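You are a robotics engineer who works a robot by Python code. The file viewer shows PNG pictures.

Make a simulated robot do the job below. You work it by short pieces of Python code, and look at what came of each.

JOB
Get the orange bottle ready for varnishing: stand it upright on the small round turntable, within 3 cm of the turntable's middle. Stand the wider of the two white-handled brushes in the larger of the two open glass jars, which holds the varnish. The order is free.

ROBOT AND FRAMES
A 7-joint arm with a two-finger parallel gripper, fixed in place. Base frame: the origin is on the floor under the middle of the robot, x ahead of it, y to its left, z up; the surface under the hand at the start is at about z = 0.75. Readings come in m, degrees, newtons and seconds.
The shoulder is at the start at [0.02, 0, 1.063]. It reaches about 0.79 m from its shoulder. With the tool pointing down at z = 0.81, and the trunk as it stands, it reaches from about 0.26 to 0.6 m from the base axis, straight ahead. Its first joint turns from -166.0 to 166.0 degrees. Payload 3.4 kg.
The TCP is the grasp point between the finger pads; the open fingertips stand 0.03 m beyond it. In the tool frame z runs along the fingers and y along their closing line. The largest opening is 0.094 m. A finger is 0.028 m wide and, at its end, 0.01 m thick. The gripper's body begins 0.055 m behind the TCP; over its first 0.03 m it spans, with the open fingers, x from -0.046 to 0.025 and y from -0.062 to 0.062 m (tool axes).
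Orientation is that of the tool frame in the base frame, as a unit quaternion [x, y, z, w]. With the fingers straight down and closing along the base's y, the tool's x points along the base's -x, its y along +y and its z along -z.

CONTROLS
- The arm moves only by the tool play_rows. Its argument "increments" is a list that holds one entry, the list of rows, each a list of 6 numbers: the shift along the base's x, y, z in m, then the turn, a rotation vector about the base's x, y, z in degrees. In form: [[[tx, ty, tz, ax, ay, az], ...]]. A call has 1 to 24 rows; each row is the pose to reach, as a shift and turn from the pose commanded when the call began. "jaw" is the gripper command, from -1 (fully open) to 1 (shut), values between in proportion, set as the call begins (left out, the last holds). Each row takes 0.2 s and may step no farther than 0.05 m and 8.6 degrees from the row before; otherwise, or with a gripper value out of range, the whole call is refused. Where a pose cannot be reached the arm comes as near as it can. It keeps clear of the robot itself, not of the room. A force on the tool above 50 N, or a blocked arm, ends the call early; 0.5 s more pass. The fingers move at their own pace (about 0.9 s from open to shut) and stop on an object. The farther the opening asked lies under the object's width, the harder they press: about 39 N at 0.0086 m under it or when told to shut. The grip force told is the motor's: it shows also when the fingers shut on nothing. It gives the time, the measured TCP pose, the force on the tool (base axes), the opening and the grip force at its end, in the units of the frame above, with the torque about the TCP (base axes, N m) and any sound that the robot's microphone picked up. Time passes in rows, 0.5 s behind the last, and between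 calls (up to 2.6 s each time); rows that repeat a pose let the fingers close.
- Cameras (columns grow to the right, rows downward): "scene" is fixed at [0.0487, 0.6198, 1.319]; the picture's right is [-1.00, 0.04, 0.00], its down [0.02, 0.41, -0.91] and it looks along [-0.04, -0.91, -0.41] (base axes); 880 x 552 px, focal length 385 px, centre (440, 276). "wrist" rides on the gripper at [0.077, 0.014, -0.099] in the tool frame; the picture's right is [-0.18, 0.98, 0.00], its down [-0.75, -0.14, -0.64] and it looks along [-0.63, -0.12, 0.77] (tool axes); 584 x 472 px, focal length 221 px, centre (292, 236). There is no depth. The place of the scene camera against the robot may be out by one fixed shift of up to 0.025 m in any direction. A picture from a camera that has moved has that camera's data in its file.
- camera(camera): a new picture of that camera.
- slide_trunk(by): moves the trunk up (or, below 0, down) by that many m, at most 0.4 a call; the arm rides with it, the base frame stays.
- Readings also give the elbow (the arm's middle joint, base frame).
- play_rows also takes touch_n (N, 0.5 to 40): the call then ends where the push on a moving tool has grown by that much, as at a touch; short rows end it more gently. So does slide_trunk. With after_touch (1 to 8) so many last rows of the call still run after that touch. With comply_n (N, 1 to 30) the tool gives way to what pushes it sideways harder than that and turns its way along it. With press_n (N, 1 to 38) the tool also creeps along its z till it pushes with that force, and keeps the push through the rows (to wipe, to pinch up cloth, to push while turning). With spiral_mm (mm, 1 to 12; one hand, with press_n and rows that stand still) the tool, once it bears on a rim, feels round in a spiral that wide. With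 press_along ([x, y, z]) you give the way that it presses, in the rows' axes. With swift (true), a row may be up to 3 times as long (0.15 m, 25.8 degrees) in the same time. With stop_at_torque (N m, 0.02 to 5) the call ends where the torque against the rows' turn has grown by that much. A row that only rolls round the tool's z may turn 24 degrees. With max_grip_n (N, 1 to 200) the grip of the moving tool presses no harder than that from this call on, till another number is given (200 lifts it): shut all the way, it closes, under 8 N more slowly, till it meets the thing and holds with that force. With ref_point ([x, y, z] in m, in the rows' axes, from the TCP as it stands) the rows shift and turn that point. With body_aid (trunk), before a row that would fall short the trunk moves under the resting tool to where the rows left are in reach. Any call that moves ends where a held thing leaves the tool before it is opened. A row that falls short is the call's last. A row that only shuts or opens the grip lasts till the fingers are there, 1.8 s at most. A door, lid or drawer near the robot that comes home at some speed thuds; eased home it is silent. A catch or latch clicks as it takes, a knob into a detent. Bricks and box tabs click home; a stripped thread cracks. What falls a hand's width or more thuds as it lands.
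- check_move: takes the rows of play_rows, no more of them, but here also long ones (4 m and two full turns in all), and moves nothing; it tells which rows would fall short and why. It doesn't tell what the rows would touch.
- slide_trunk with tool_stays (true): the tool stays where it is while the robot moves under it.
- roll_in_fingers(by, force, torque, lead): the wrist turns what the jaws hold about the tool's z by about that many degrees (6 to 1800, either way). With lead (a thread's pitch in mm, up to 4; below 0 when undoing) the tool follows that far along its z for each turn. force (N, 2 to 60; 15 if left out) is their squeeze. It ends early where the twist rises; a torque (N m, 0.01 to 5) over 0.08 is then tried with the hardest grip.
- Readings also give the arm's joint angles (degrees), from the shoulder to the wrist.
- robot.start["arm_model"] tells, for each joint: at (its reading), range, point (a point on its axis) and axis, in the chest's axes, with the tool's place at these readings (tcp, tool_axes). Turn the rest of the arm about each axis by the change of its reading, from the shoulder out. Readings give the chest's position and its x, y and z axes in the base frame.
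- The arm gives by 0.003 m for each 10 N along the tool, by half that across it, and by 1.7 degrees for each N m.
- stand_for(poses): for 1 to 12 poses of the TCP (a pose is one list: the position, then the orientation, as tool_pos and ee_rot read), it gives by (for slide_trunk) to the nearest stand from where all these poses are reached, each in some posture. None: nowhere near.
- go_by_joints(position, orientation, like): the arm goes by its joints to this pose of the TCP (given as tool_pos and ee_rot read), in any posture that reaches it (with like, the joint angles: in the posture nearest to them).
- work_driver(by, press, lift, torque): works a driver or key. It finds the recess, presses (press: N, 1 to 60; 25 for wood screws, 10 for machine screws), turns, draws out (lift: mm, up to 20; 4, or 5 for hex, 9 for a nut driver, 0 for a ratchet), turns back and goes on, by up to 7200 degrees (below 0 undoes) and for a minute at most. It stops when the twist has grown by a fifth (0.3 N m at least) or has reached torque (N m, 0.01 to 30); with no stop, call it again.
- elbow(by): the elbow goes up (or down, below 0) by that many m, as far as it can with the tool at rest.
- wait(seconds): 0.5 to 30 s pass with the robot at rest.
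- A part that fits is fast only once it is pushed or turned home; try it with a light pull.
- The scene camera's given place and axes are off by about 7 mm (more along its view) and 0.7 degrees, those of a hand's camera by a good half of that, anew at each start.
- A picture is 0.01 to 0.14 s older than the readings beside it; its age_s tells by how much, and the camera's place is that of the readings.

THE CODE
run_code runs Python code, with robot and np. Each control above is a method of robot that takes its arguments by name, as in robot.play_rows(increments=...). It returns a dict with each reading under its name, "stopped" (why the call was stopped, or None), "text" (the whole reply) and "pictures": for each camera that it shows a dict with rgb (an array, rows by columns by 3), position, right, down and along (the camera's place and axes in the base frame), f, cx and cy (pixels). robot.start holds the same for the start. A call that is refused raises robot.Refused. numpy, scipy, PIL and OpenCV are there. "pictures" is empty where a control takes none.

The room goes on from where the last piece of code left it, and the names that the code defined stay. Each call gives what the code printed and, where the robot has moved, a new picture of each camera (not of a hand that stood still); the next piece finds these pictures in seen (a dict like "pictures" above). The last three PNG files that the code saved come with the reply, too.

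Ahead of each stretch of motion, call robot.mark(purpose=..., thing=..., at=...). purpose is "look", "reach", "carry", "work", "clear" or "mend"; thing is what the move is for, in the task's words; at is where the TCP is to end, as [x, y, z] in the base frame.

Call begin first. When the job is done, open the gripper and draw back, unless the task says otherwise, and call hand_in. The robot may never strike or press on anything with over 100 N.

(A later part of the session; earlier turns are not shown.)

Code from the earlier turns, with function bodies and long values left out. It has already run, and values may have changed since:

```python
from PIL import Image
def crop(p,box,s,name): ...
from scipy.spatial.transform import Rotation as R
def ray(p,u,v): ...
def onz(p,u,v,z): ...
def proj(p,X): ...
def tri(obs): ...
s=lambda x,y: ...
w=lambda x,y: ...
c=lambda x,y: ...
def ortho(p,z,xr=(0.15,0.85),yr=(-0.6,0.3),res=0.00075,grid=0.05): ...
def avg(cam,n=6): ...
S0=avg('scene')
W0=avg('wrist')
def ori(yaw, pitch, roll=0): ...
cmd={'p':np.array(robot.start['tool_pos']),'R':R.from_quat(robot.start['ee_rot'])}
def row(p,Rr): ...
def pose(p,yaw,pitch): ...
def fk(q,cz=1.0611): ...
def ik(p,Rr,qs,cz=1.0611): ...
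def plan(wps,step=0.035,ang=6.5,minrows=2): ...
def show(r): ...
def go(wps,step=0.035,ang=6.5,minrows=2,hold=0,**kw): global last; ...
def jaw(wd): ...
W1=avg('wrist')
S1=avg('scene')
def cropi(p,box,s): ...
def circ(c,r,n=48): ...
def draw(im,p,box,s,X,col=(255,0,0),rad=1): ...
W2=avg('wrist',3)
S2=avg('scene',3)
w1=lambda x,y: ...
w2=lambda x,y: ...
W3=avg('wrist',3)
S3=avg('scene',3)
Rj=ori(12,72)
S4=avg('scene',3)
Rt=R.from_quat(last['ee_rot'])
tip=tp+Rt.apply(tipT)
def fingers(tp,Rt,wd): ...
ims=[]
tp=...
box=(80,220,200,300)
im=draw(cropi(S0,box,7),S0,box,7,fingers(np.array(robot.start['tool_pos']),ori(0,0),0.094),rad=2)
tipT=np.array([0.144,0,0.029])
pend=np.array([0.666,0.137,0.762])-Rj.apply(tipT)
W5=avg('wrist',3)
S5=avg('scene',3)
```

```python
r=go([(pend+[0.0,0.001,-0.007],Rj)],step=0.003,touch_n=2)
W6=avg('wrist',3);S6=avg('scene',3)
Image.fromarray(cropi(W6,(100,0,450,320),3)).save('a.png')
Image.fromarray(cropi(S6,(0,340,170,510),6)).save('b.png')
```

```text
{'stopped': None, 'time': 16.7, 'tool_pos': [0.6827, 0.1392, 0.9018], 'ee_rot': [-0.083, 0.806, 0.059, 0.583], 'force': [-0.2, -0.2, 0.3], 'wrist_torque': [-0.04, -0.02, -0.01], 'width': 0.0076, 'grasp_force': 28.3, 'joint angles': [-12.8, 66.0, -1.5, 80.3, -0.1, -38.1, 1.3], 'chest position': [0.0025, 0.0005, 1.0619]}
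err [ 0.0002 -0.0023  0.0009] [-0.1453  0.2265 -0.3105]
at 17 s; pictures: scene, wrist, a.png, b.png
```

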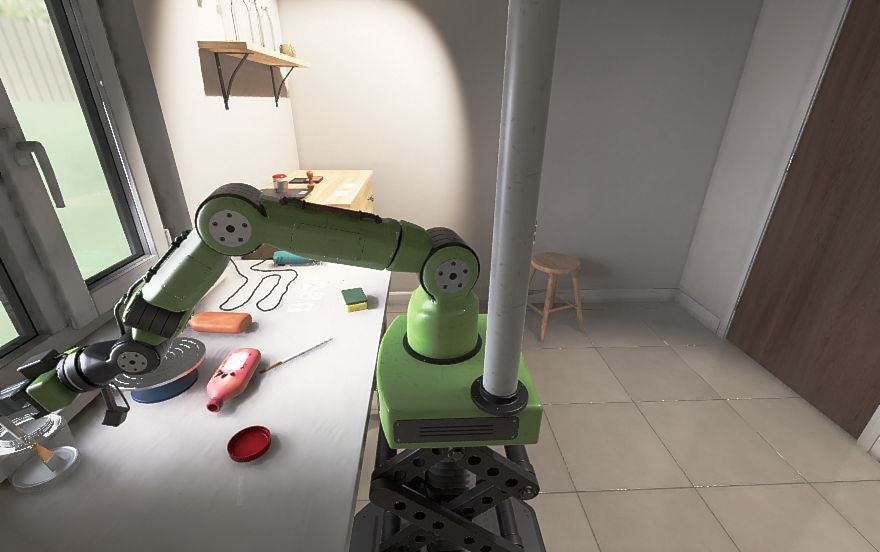

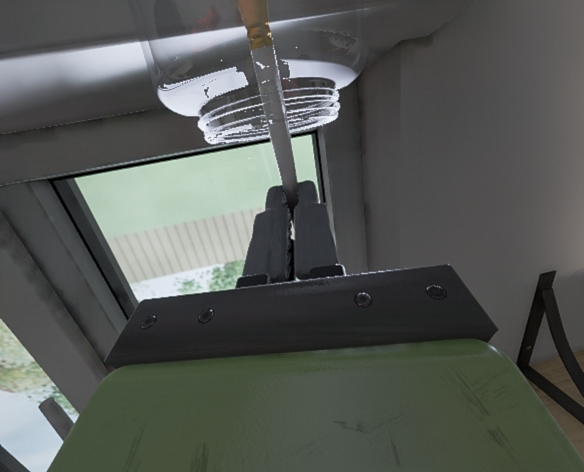

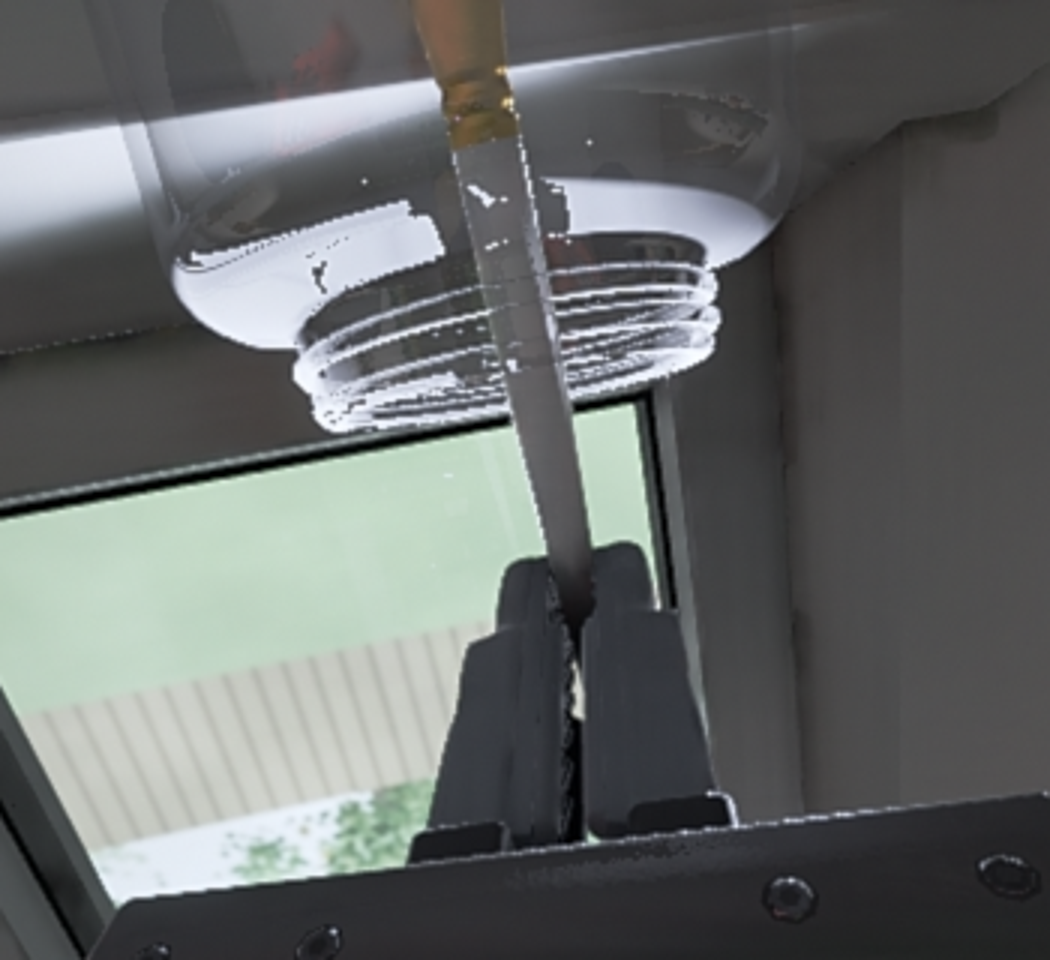

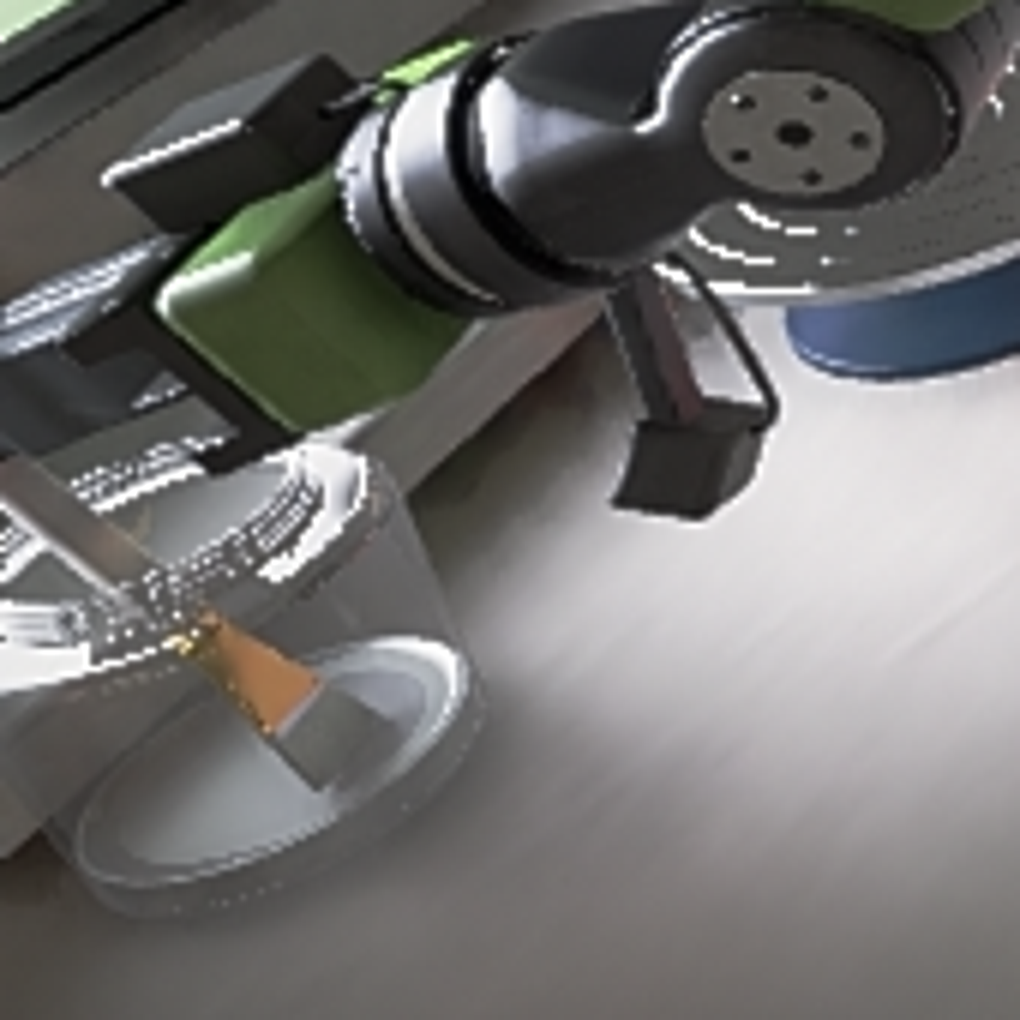

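```python
pb=cmd['p']+np.array([-0.075,-0.02,0.04])
robot.mark(purpose='clear',thing='wider white-handled brush',at=pb.tolist())
rows=[[0]*6]*3+plan([(pb,ori(10,64))],step=0.025).tolist()
r=robot.play_rows(increments=[rows],jaw=-1);show(r);last=r
if not r['stopped']: cmd['p']=pb;cmd['R']=ori(10,64)
W7=avg('wrist',3);S7=avg('scene',3)
Image.fromarray(cropi(W7,(100,0,450,320),3)).save('a.png')
Image.fromarray(cropi(S7,(0,340,170,510),6)).save('b.png')
```

```text
{'stopped': None, 'time': 19.8, 'tool_pos': [0.6064, 0.1192, 0.9419], 'ee_rot': [-0.075, 0.844, 0.047, 0.529], 'force': [0.1, -0.5, 0.2], 'wrist_torque': [-0.01, -0.02, 0.01], 'width': 0.0941, 'grasp_force': 0.1, 'joint angles': [-12.9, 49.2, -1.0, 104.2, 1.8, -37.6, 2.7], 'chest position': [0.0022, 0.0004, 1.0619]}
at 20 s; pictures: scene, wrist, a.png, b.png
```

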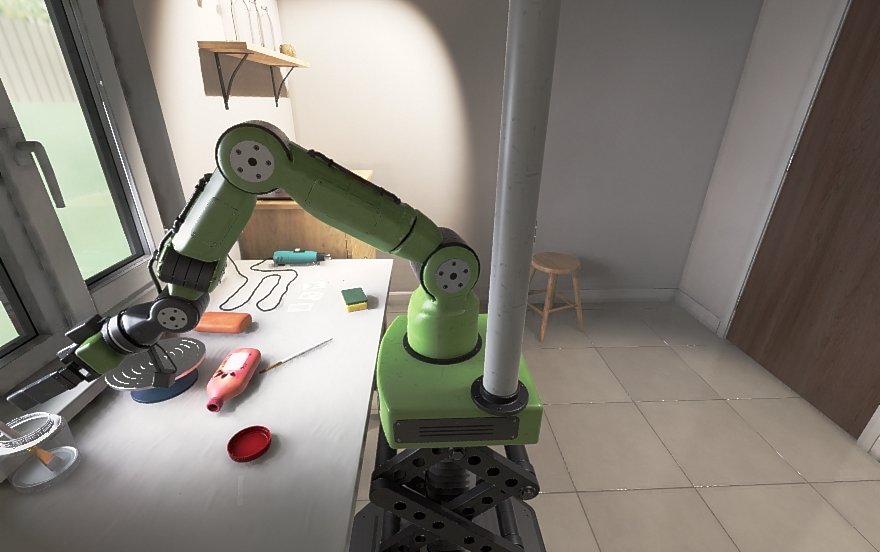

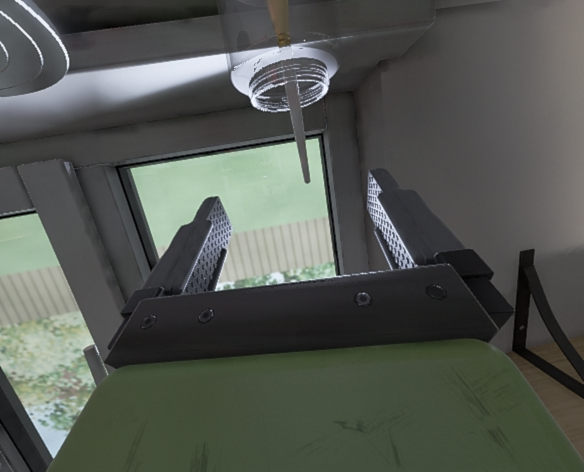

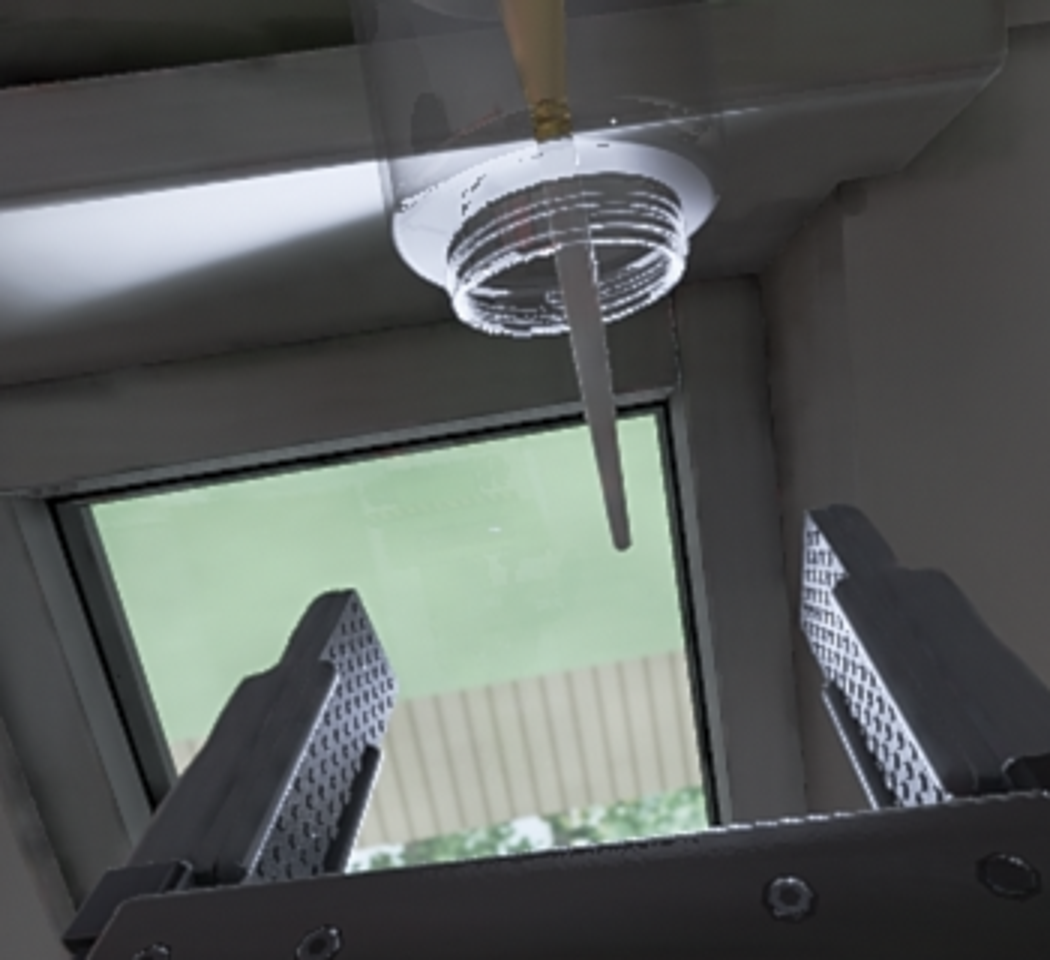

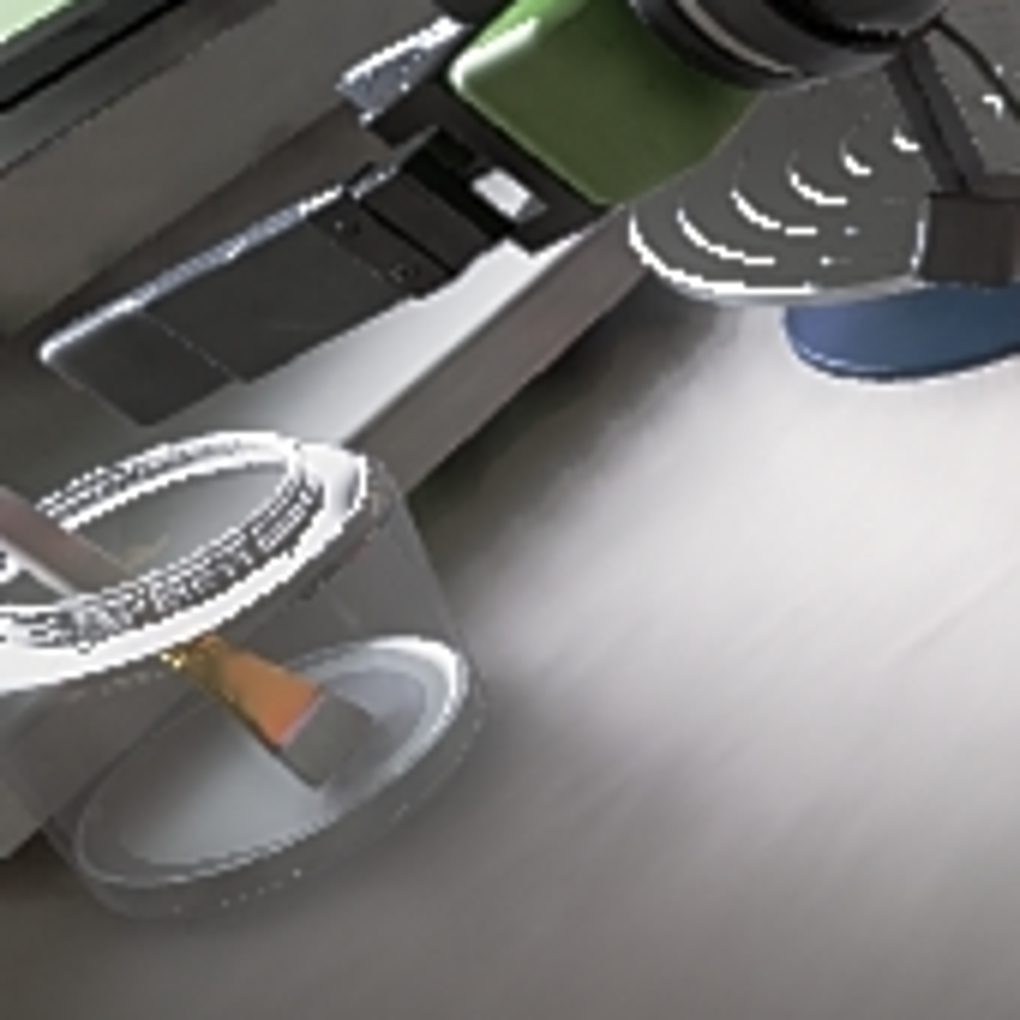

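```python
print('tt',tri([w1(415,1080),s(632,482)]),tri([w1(415,1080),(W2,56.5,312)]),tri([w1(415,1080),(W2,56.5,312),(W3,34,337),s(632+4,482+5)]))
def bottle_pts(a=0.038,b=0.0215,L=0.183,hs=None,n=40,e=2.8):
    prof=[(0,0.9,0.85),(0.005,1,1),(0.04,1,1),(0.08,1,1),(0.122,1,1)]
    t=np.linspace(0,2*np.pi,n,endpoint=False);out=[]
    for h,ka,kb in prof:
        out.append(np.stack([np.full(n,h),a*ka*np.sign(np.cos(t))*abs(np.cos(t))**(2/e),b*kb*np.sign(np.sin(t))*abs(np.sin(t))**(2/e)],-1))
    for h in (L-0.016,L): out.append(np.stack([np.full(n,h),0.013*np.cos(t),0.013*np.sin(t)],-1))
    return np.vstack(out)
def bpose(base,yaw,**k): return R.from_euler('z',yaw,degrees=True).apply(bottle_pts(**k))+np.array(base)
X=bpose((0.531,-0.291,0.772),-6)
ims=[]
for p,box,sc in [(W0,(95,195,175,265),10),(W1,(0,140,120,260),6),(S0,(170,295,270,350),8)]:
    im=draw(cropi(p,box,sc),p,box,sc,X,(0,0,255)); o=np.zeros((720,800,3),np.uint8);o[:im.shape[0],:im.shape[1]]=im;ims.append(o)
box=(80,140,240,270);im=draw(cropi(W1,box,5),W1,box,5,np.vstack([circ((0.610,-0.068,0.82),0.087),circ((0.610,-0.068,0.82),0.014)]));o=np.zeros((720,800,3),np.uint8);o[:im.shape[0],:im.shape[1]]=im;ims.append(o)
Image.fromarray(np.vstack([np.hstack(ims[:2]),np.hstack(ims[2:])])).save('a.png')
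```

```text
tt (array([ 0.6141, -0.0726,  0.8192]), [0.0004, 0.0004]) (array([ 0.6187, -0.079 ,  0.8112]), [0.0001, 0.0001]) (array([ 0.6183, -0.0784,  0.8117]), [0.0002, 0.0003, 0.0003, 0.0002])
at 20 s; pictures: a.png
```

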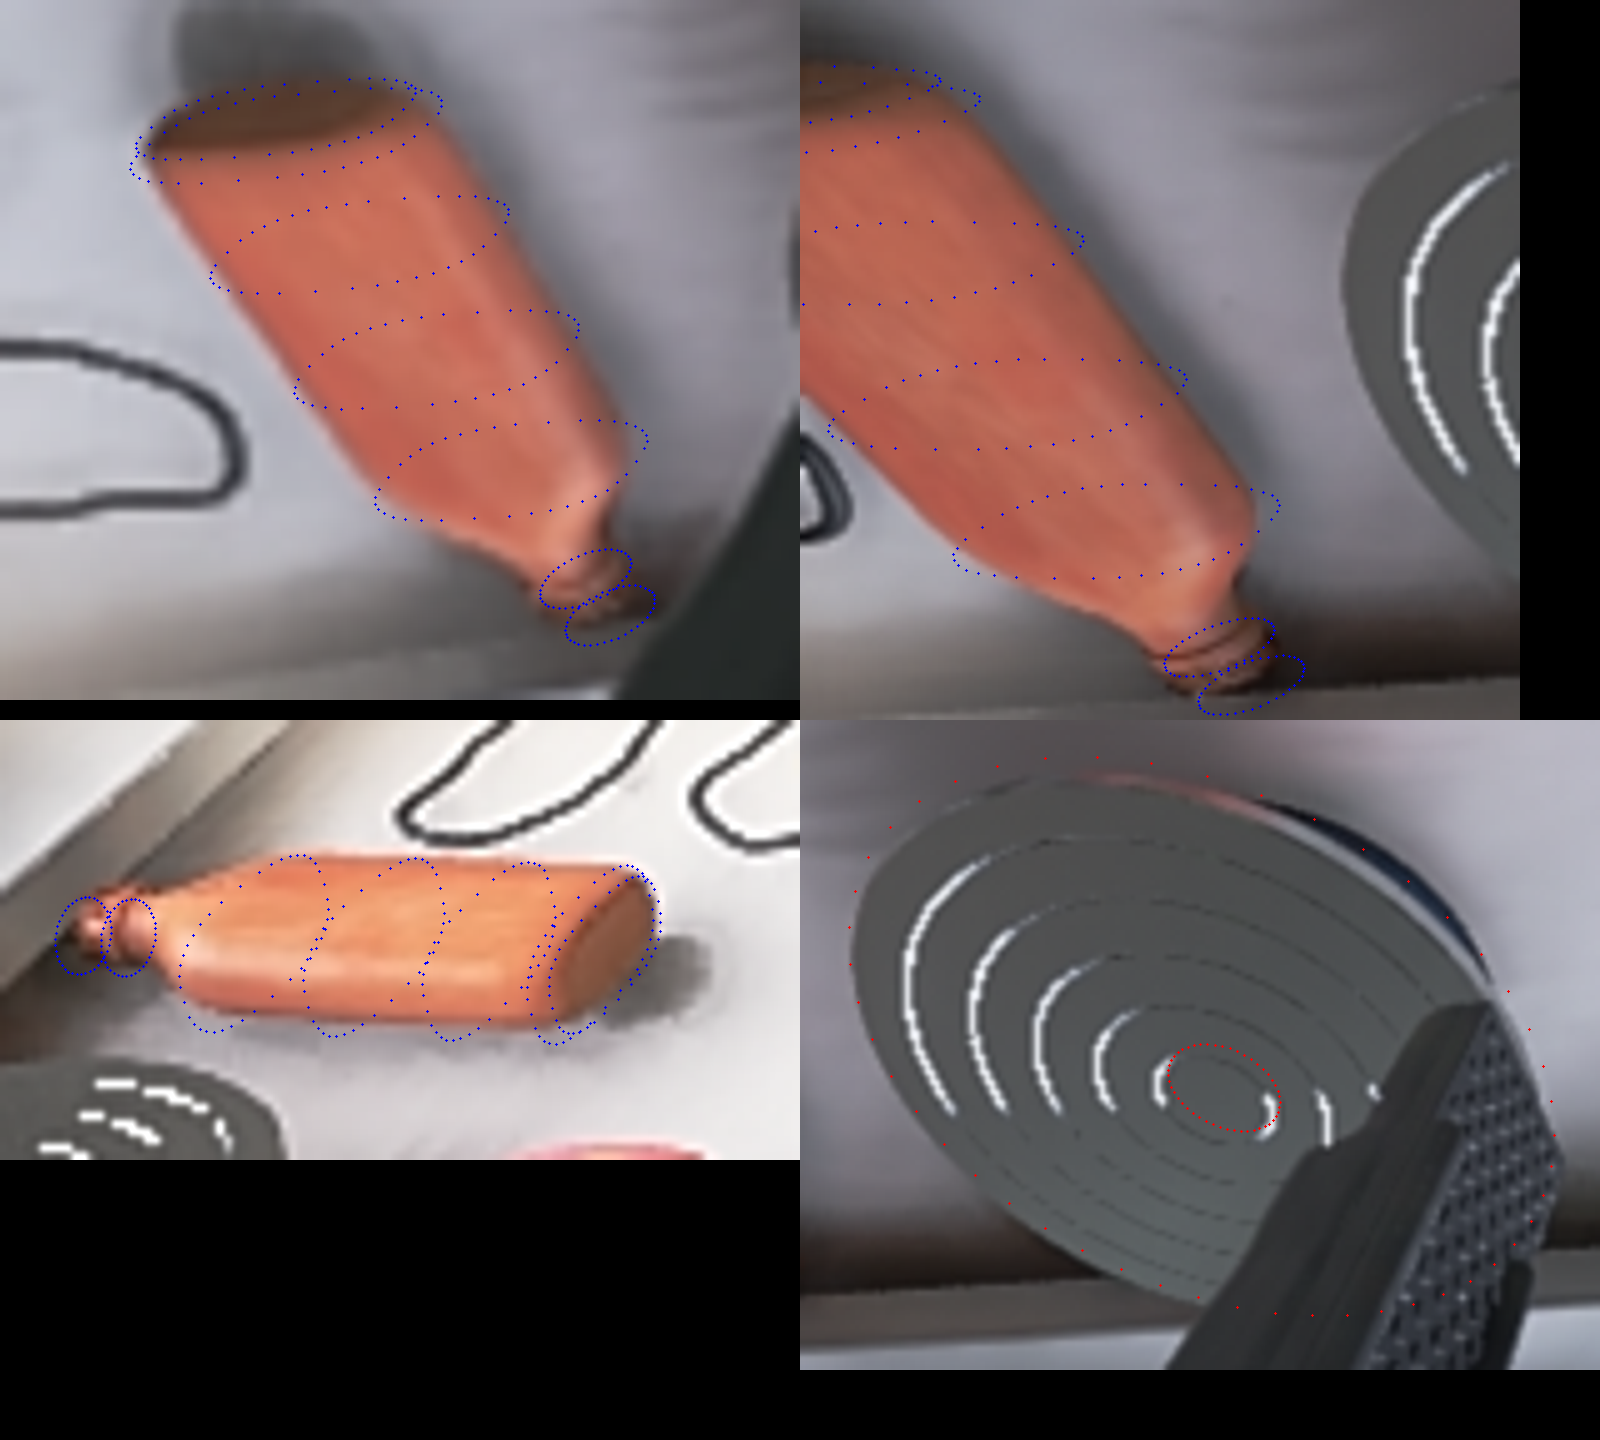

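```python
def sim(wps,**k):
    q=np.array(last['joint angles'])
    for rw in plan(wps,**k):
        q,e=ik(cmd['p']+rw[:3],R.from_rotvec(rw[3:],degrees=True)*cmd['R'],q); print((cmd['p']+rw[:3]).round(3),q.round(0),round(e,1))
Rg=ori(-6.5,28); zt=Rg.apply([0,0,1])
pg=np.array([0.591,-0.299,0.787])
wps=[((0.585,-0.07,0.93),ori(-5,30)),((0.562,-0.23,0.90),ori(-7,26)),(pg-0.075*zt,Rg)]
sim(wps,step=0.04)
robot.mark(purpose='reach',thing='orange bottle',at=pg.tolist())
r=go(wps,step=0.04)
W8=avg('wrist',3);S8=avg('scene',3)
box=(130,0,450,320)
Image.fromarray(draw(cropi(W8,box,4),W8,box,4,bpose((0.530,-0.292,0.771),-6.5,a=0.0365,b=0.02,L=0.175),(0,0,255),2)).save('a.png')
```

```text
[0.606 0.106 0.941] [-12.  48.  -1. 103.   2. -30.   4.] 0.0
[0.603 0.076 0.94 ] [-10.  46.  -2. 101.   1. -18.   4.] 0.0
[0.599 0.046 0.939] [-7. 45. -3. 98.  0. -7.  4.] 0.0
[0.596 0.015 0.937] [-4. 45. -4. 94. -1.  2.  4.] 0.0
[ 0.592 -0.017  0.934] [-1. 45. -5. 91. -3. 10.  3.] 0.0
[ 0.588 -0.05   0.932] [ 3. 46. -6. 88. -5. 15.  2.] 0.0
[ 0.583 -0.084  0.929] [ 6. 47. -7. 87. -7. 18. -0.] 0.0
[ 0.578 -0.12   0.924] [ 11.  48.  -7.  84. -10.  20.  -3.] 0.0
[ 0.572 -0.157  0.918] [ 15.  50.  -8.  82. -13.  22.  -5.] 0.0
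[ 0.566 -0.194  0.91 ] [ 19.  52.  -9.  78. -15.  24.  -7.] 0.0
[ 0.562 -0.229  0.9  ] [ 24.  55.  -9.  74. -18.  25.  -9.] 0.0
[ 0.559 -0.26   0.883] [ 27.  59.  -9.  70. -20.  25. -11.] 0.0
[ 0.557 -0.284  0.864] [ 30.  63.  -9.  66. -21.  24. -12.] 0.0
[ 0.556 -0.295  0.853] [ 32.  65.  -9.  64. -22.  24. -13.] 0.0
{'stopped': None, 'time': 23.9, 'tool_pos': [0.5524, -0.2961, 0.8517], 'ee_rot': [0.056, 0.969, -0.013, 0.239], 'force': [-0.4, 0.2, -0.5], 'wrist_torque': [0.02, -0.03, -0.01], 'width': 0.0941, 'grasp_force': 0.1, 'joint angles': [31.9, 64.4, -8.8, 65.4, -22.2, 22.9, -13.6], 'chest position': [0.0014, -0.0012, 1.0613]}
err [-0.0036 -0.0011 -0.0015] [ 0.1233  0.2825 -0.0926]
at 24 s; pictures: scene, wrist, a.png
```

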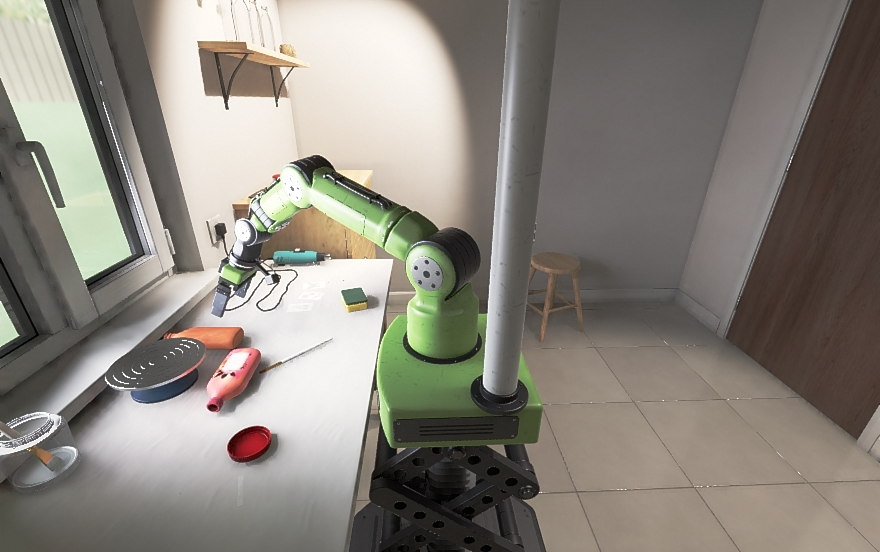

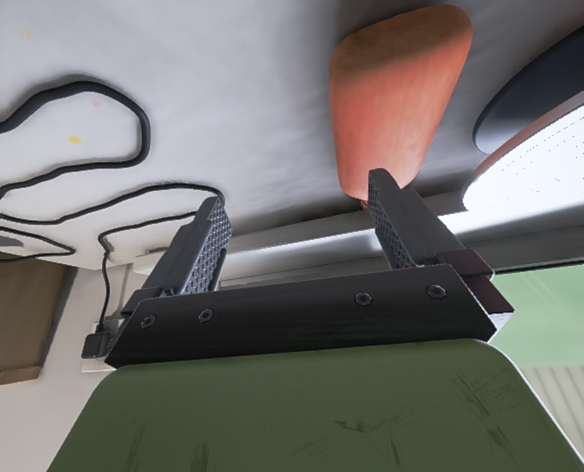

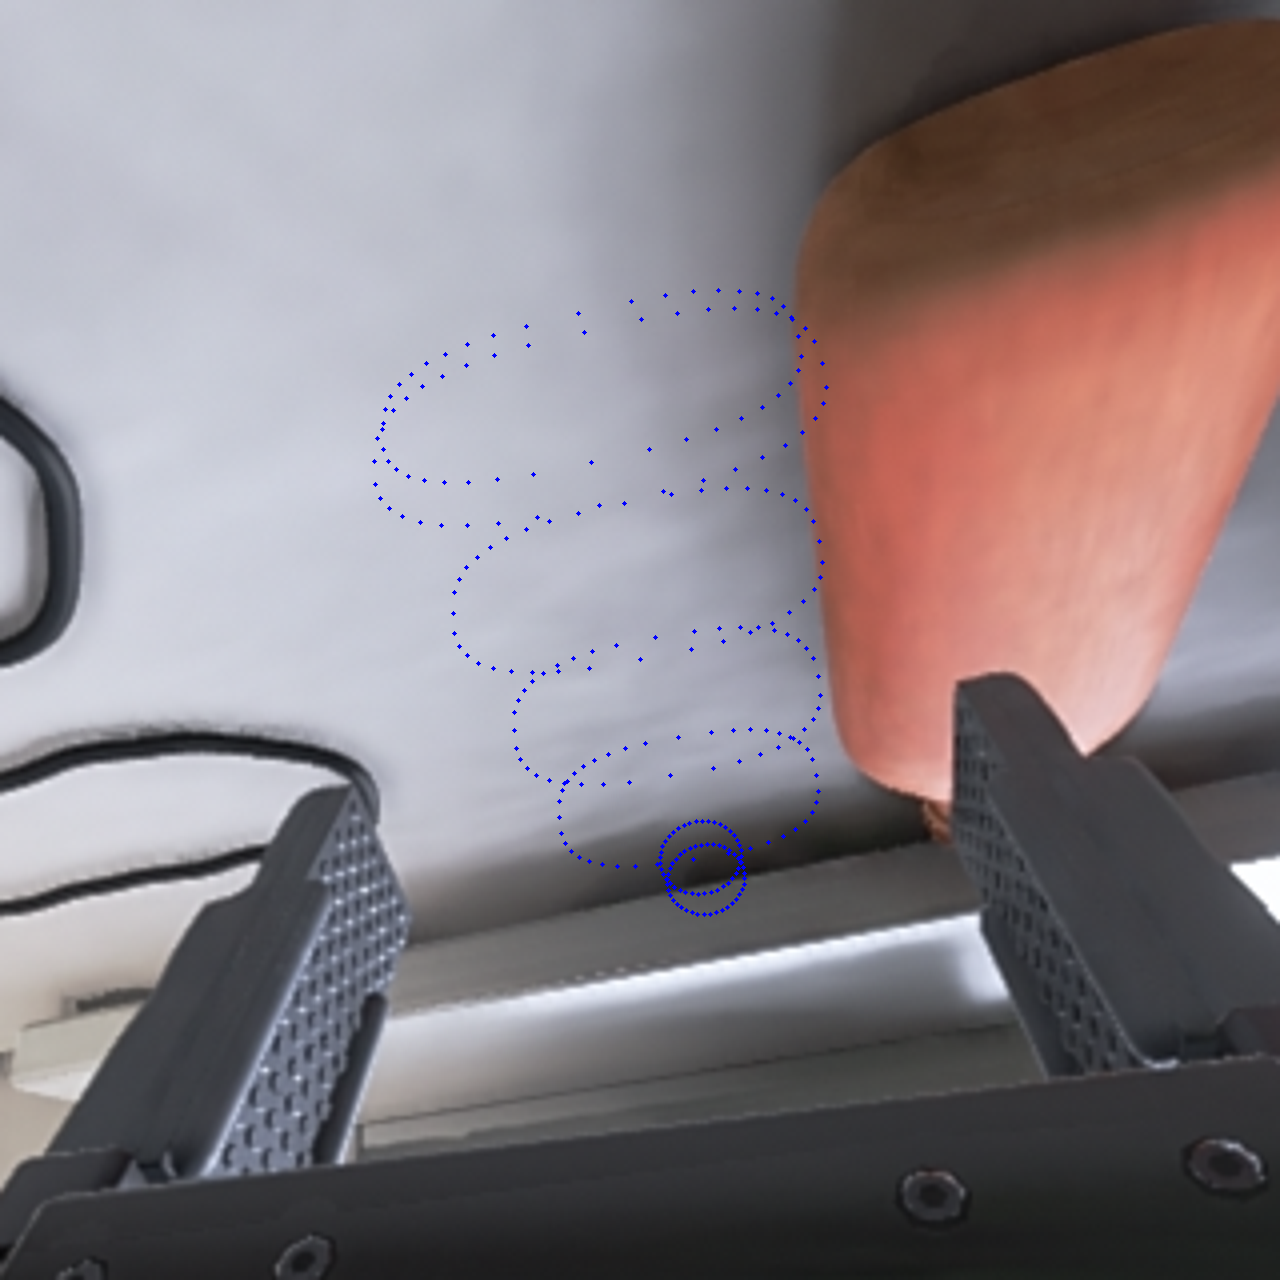

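```python
W8b=avg('wrist',4);S8b=avg('scene',4)
print(np.abs(W8b['rgb'].astype(int)-W8['rgb']).mean())
Image.fromarray(np.vstack([cropi(S0,(0,280,400,500),3),cropi(S8b,(0,280,400,500),3)])).save('a.png')
Image.fromarray(cropi(W8b,(290,0,584,260),4)).save('b.png')
Image.fromarray(np.hstack([ortho(W8b,0.771,(0.44,0.76),(-0.36,-0.1),0.0004,0.02),ortho(S8b,0.771,(0.44,0.76),(-0.36,-0.1),0.0004,0.02)])).save('c.png')
```

```text
2.254777832598096
at 24 s; pictures: a.png, b.png, c.png
```

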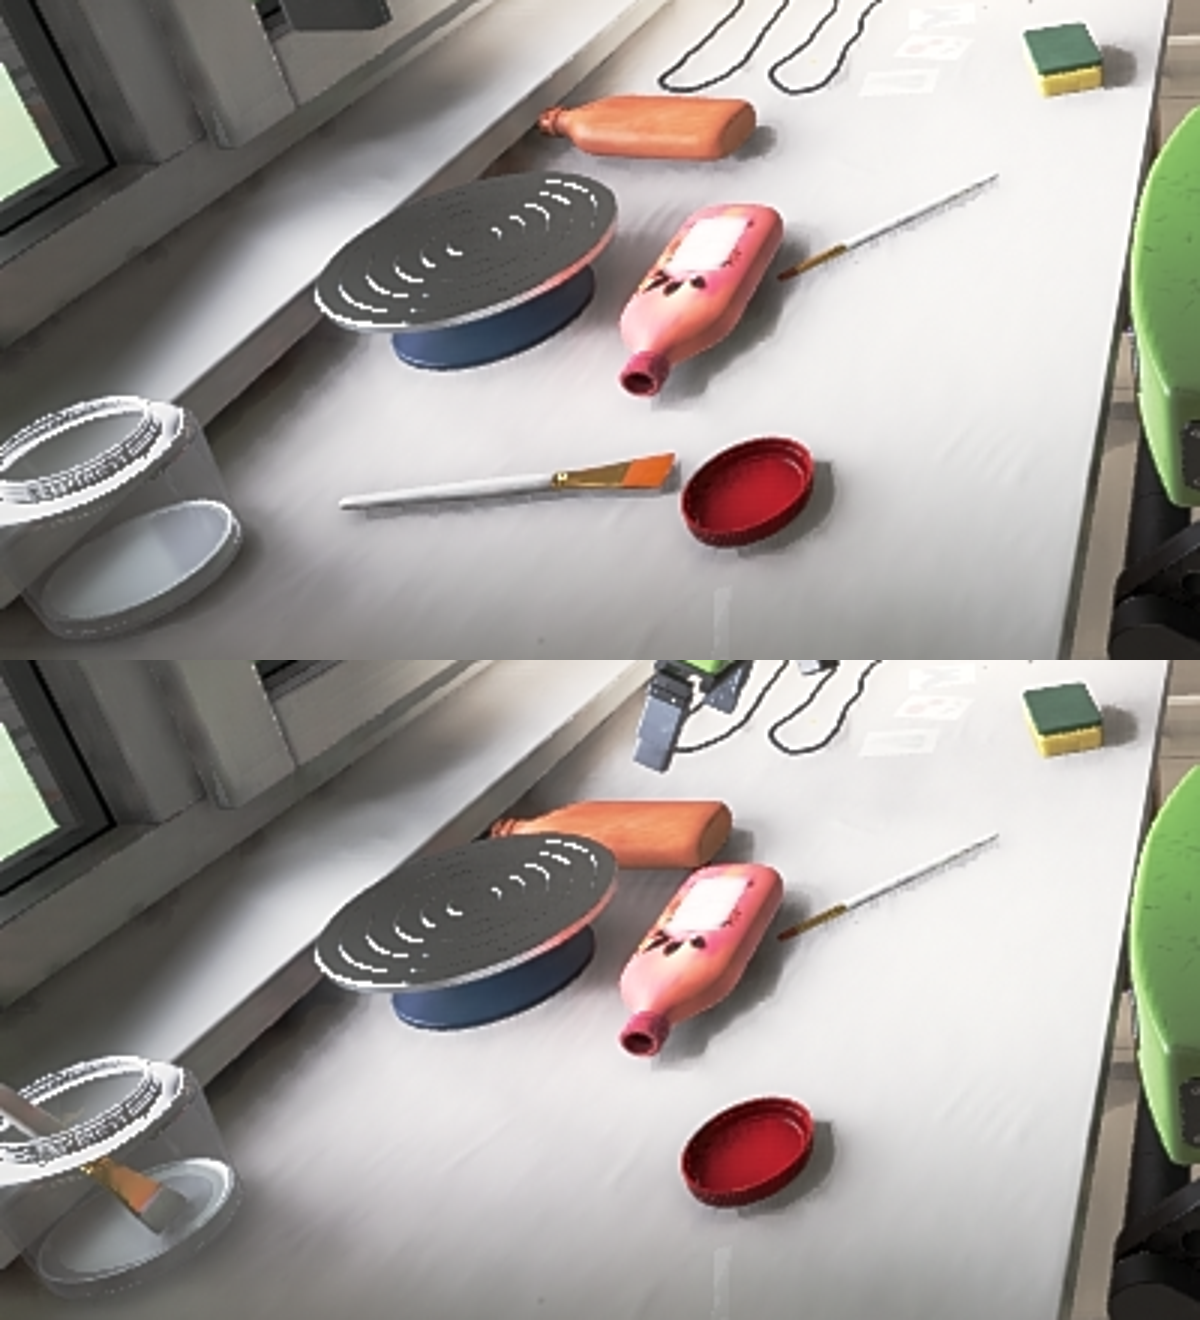

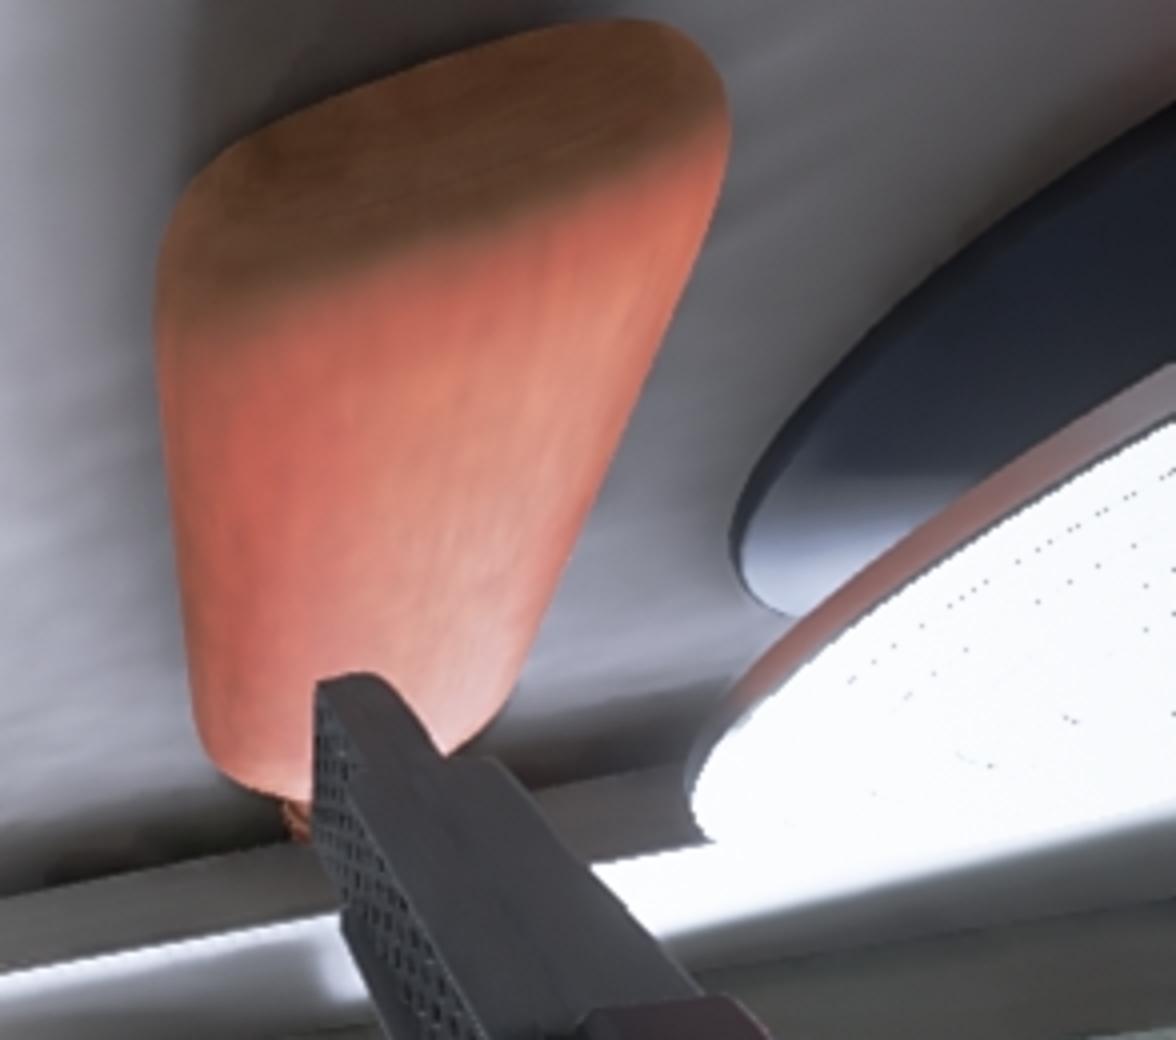

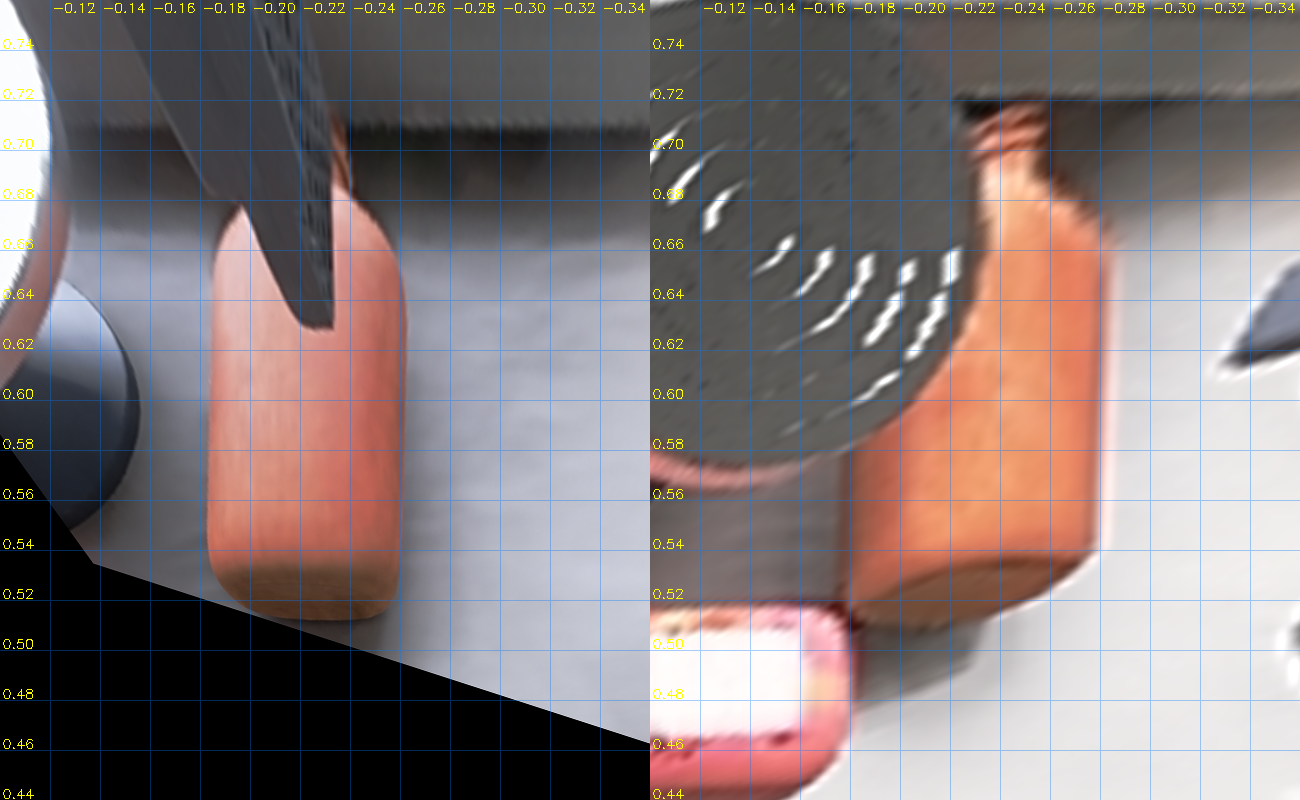

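```python
for q in [(688,790),(740,680),(900,548),(1170,368)]:
    e=onz(W8b,290+q[0]/4,q[1]/4,0.805);print(e,np.linalg.norm(e[:2]-[0.617,-0.078]))
Rg=ori(-1.5,12); zt=Rg.apply([0,0,1])
pg=np.array([0.550,-0.2245,0.786])
robot.mark(purpose='reach',thing='orange bottle',at=pg.tolist())
r=go([(pg-0.058*zt,Rg)],step=0.025,ang=5)
W9=avg('wrist',3);S9=avg('scene',3)
box=(150,0,520,320)
Image.fromarray(draw(cropi(W9,box,3),W9,box,3,bpose((0.522,-0.2205,0.771),-1.5,a=0.0365,b=0.02,L=0.175),(0,0,255),2)).save('a.png')
Image.fromarray(ortho(W9,0.771,(0.44,0.76),(-0.32,-0.08),0.0004,0.02)).save('b.png')
```

```text
[ 0.6561 -0.1561  0.805 ] 0.08733546254015355
[ 0.6116 -0.1636  0.805 ] 0.085758720505377
[ 0.5821 -0.1536  0.805 ] 0.08332425571970203
[ 0.5575 -0.1375  0.805 ] 0.08415706777471187
{'stopped': None, 'time': 25.4, 'tool_pos': [0.5372, -0.2234, 0.842], 'ee_rot': [0.013, 0.995, 0.0, 0.103], 'force': [0.0, -1.2, -0.1], 'wrist_torque': [0.03, -0.01, 0.02], 'width': 0.0941, 'grasp_force': 0.1, 'joint angles': [22.9, 63.2, -10.2, 65.8, -18.6, 38.7, -12.1], 'chest position': [0.0015, -0.001, 1.0613]}
err [-0.0007  0.0008 -0.0007] [0.158  0.1778 0.019 ]
at 25 s; pictures: scene, wrist, a.png, b.png
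```

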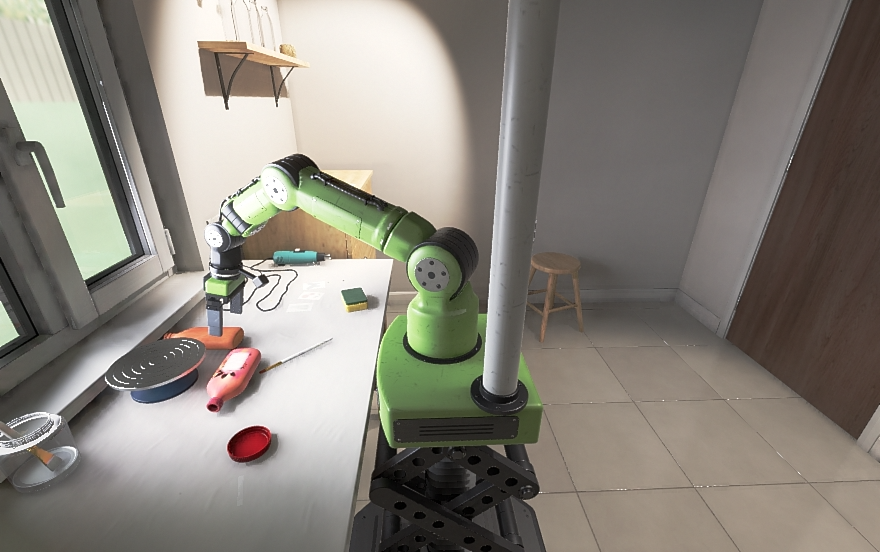

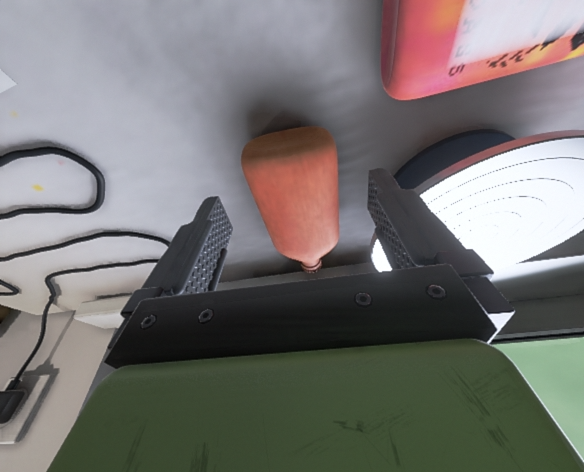

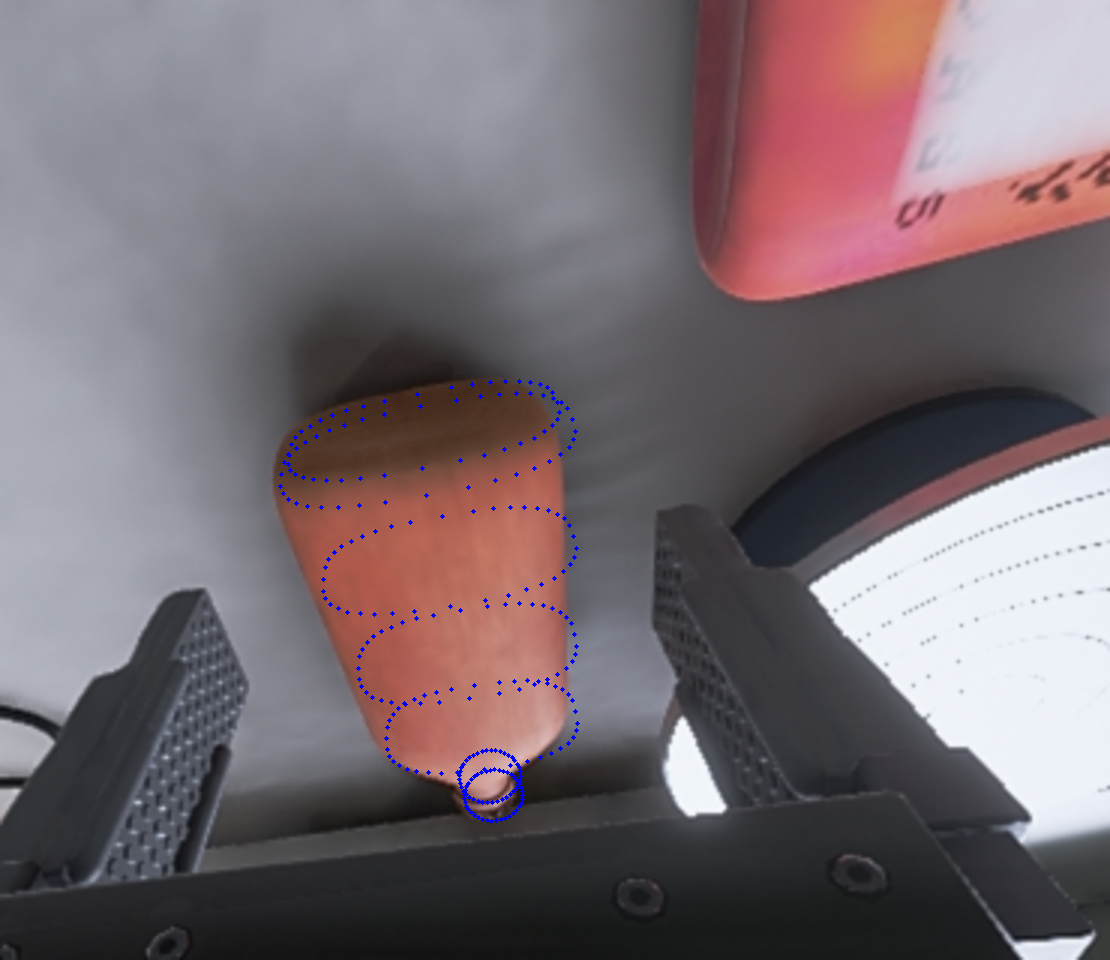

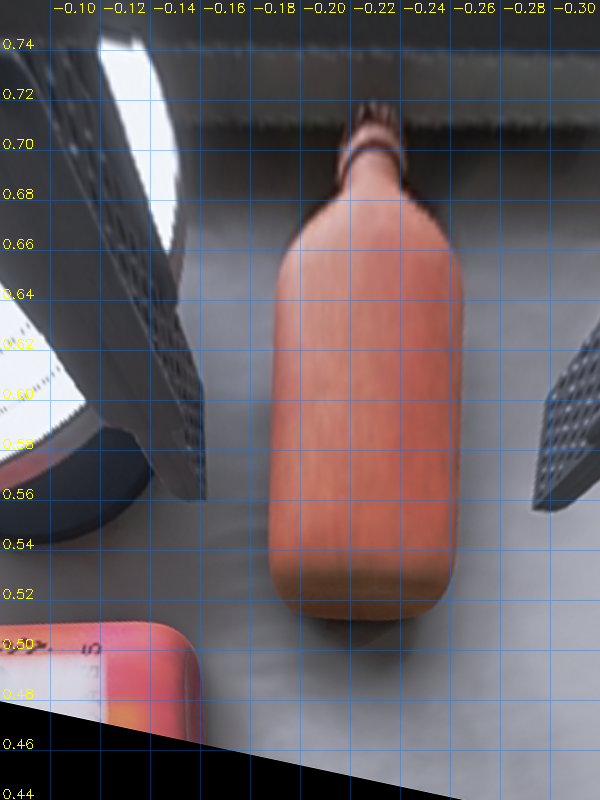

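```python
pg=np.array([0.552,-0.228,0.786])
robot.mark(purpose='reach',thing='orange bottle',at=pg.tolist())
r=go([(pg-0.035*zt,Rg),(pg,Rg)],step=0.015)
if r and not r['stopped'] and np.linalg.norm(r['force'])<3:
    Wc=robot.camera(camera='wrist')['pictures']['wrist']
    u,v=proj(Wc,[0.56,-0.226,0.79])[0].astype(int); px=Wc['rgb'][v,u].astype(int); print(px)
    if px[0]>px[2]+25:
        r=robot.play_rows(increments=[[[0]*6]],jaw=1,max_grip_n=32);show(r);last=r
W10=avg('wrist',3);S10=avg('scene',3)
```

```text
{'stopped': None, 'time': 26.9, 'tool_pos': [0.552, -0.229, 0.786], 'ee_rot': [0.013, 0.995, 0.0, 0.103], 'force': [-1.2, 0.3, 0.7], 'wrist_torque': [-0.02, 0.0, 0.01], 'width': 0.0941, 'grasp_force': 0.0, 'joint angles': [23.9, 73.6, -8.5, 55.0, -17.2, 39.1, -11.7], 'chest position': [0.0016, -0.001, 1.0613]}
err [ 0.    -0.001  0.   ] [0.158  0.1778 0.019 ]
[213 142 126]
{'stopped': None, 'time': 28.2, 'tool_pos': [0.552, -0.2294, 0.7864], 'ee_rot': [0.012, 0.995, 0.0, 0.102], 'force': [1.1, 0.2, 0.2], 'wrist_torque': [-0.02, 0.04, 0.02], 'width': 0.0737, 'grasp_force': 30.9, 'joint angles': [23.9, 73.7, -8.5, 54.5, -17.2, 39.6, -11.7], 'chest position': [0.0017, -0.001, 1.0612]}
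  > mean force: [0.0, 0.15, -0.02]
at 28 s; pictures: scene, wrist
```

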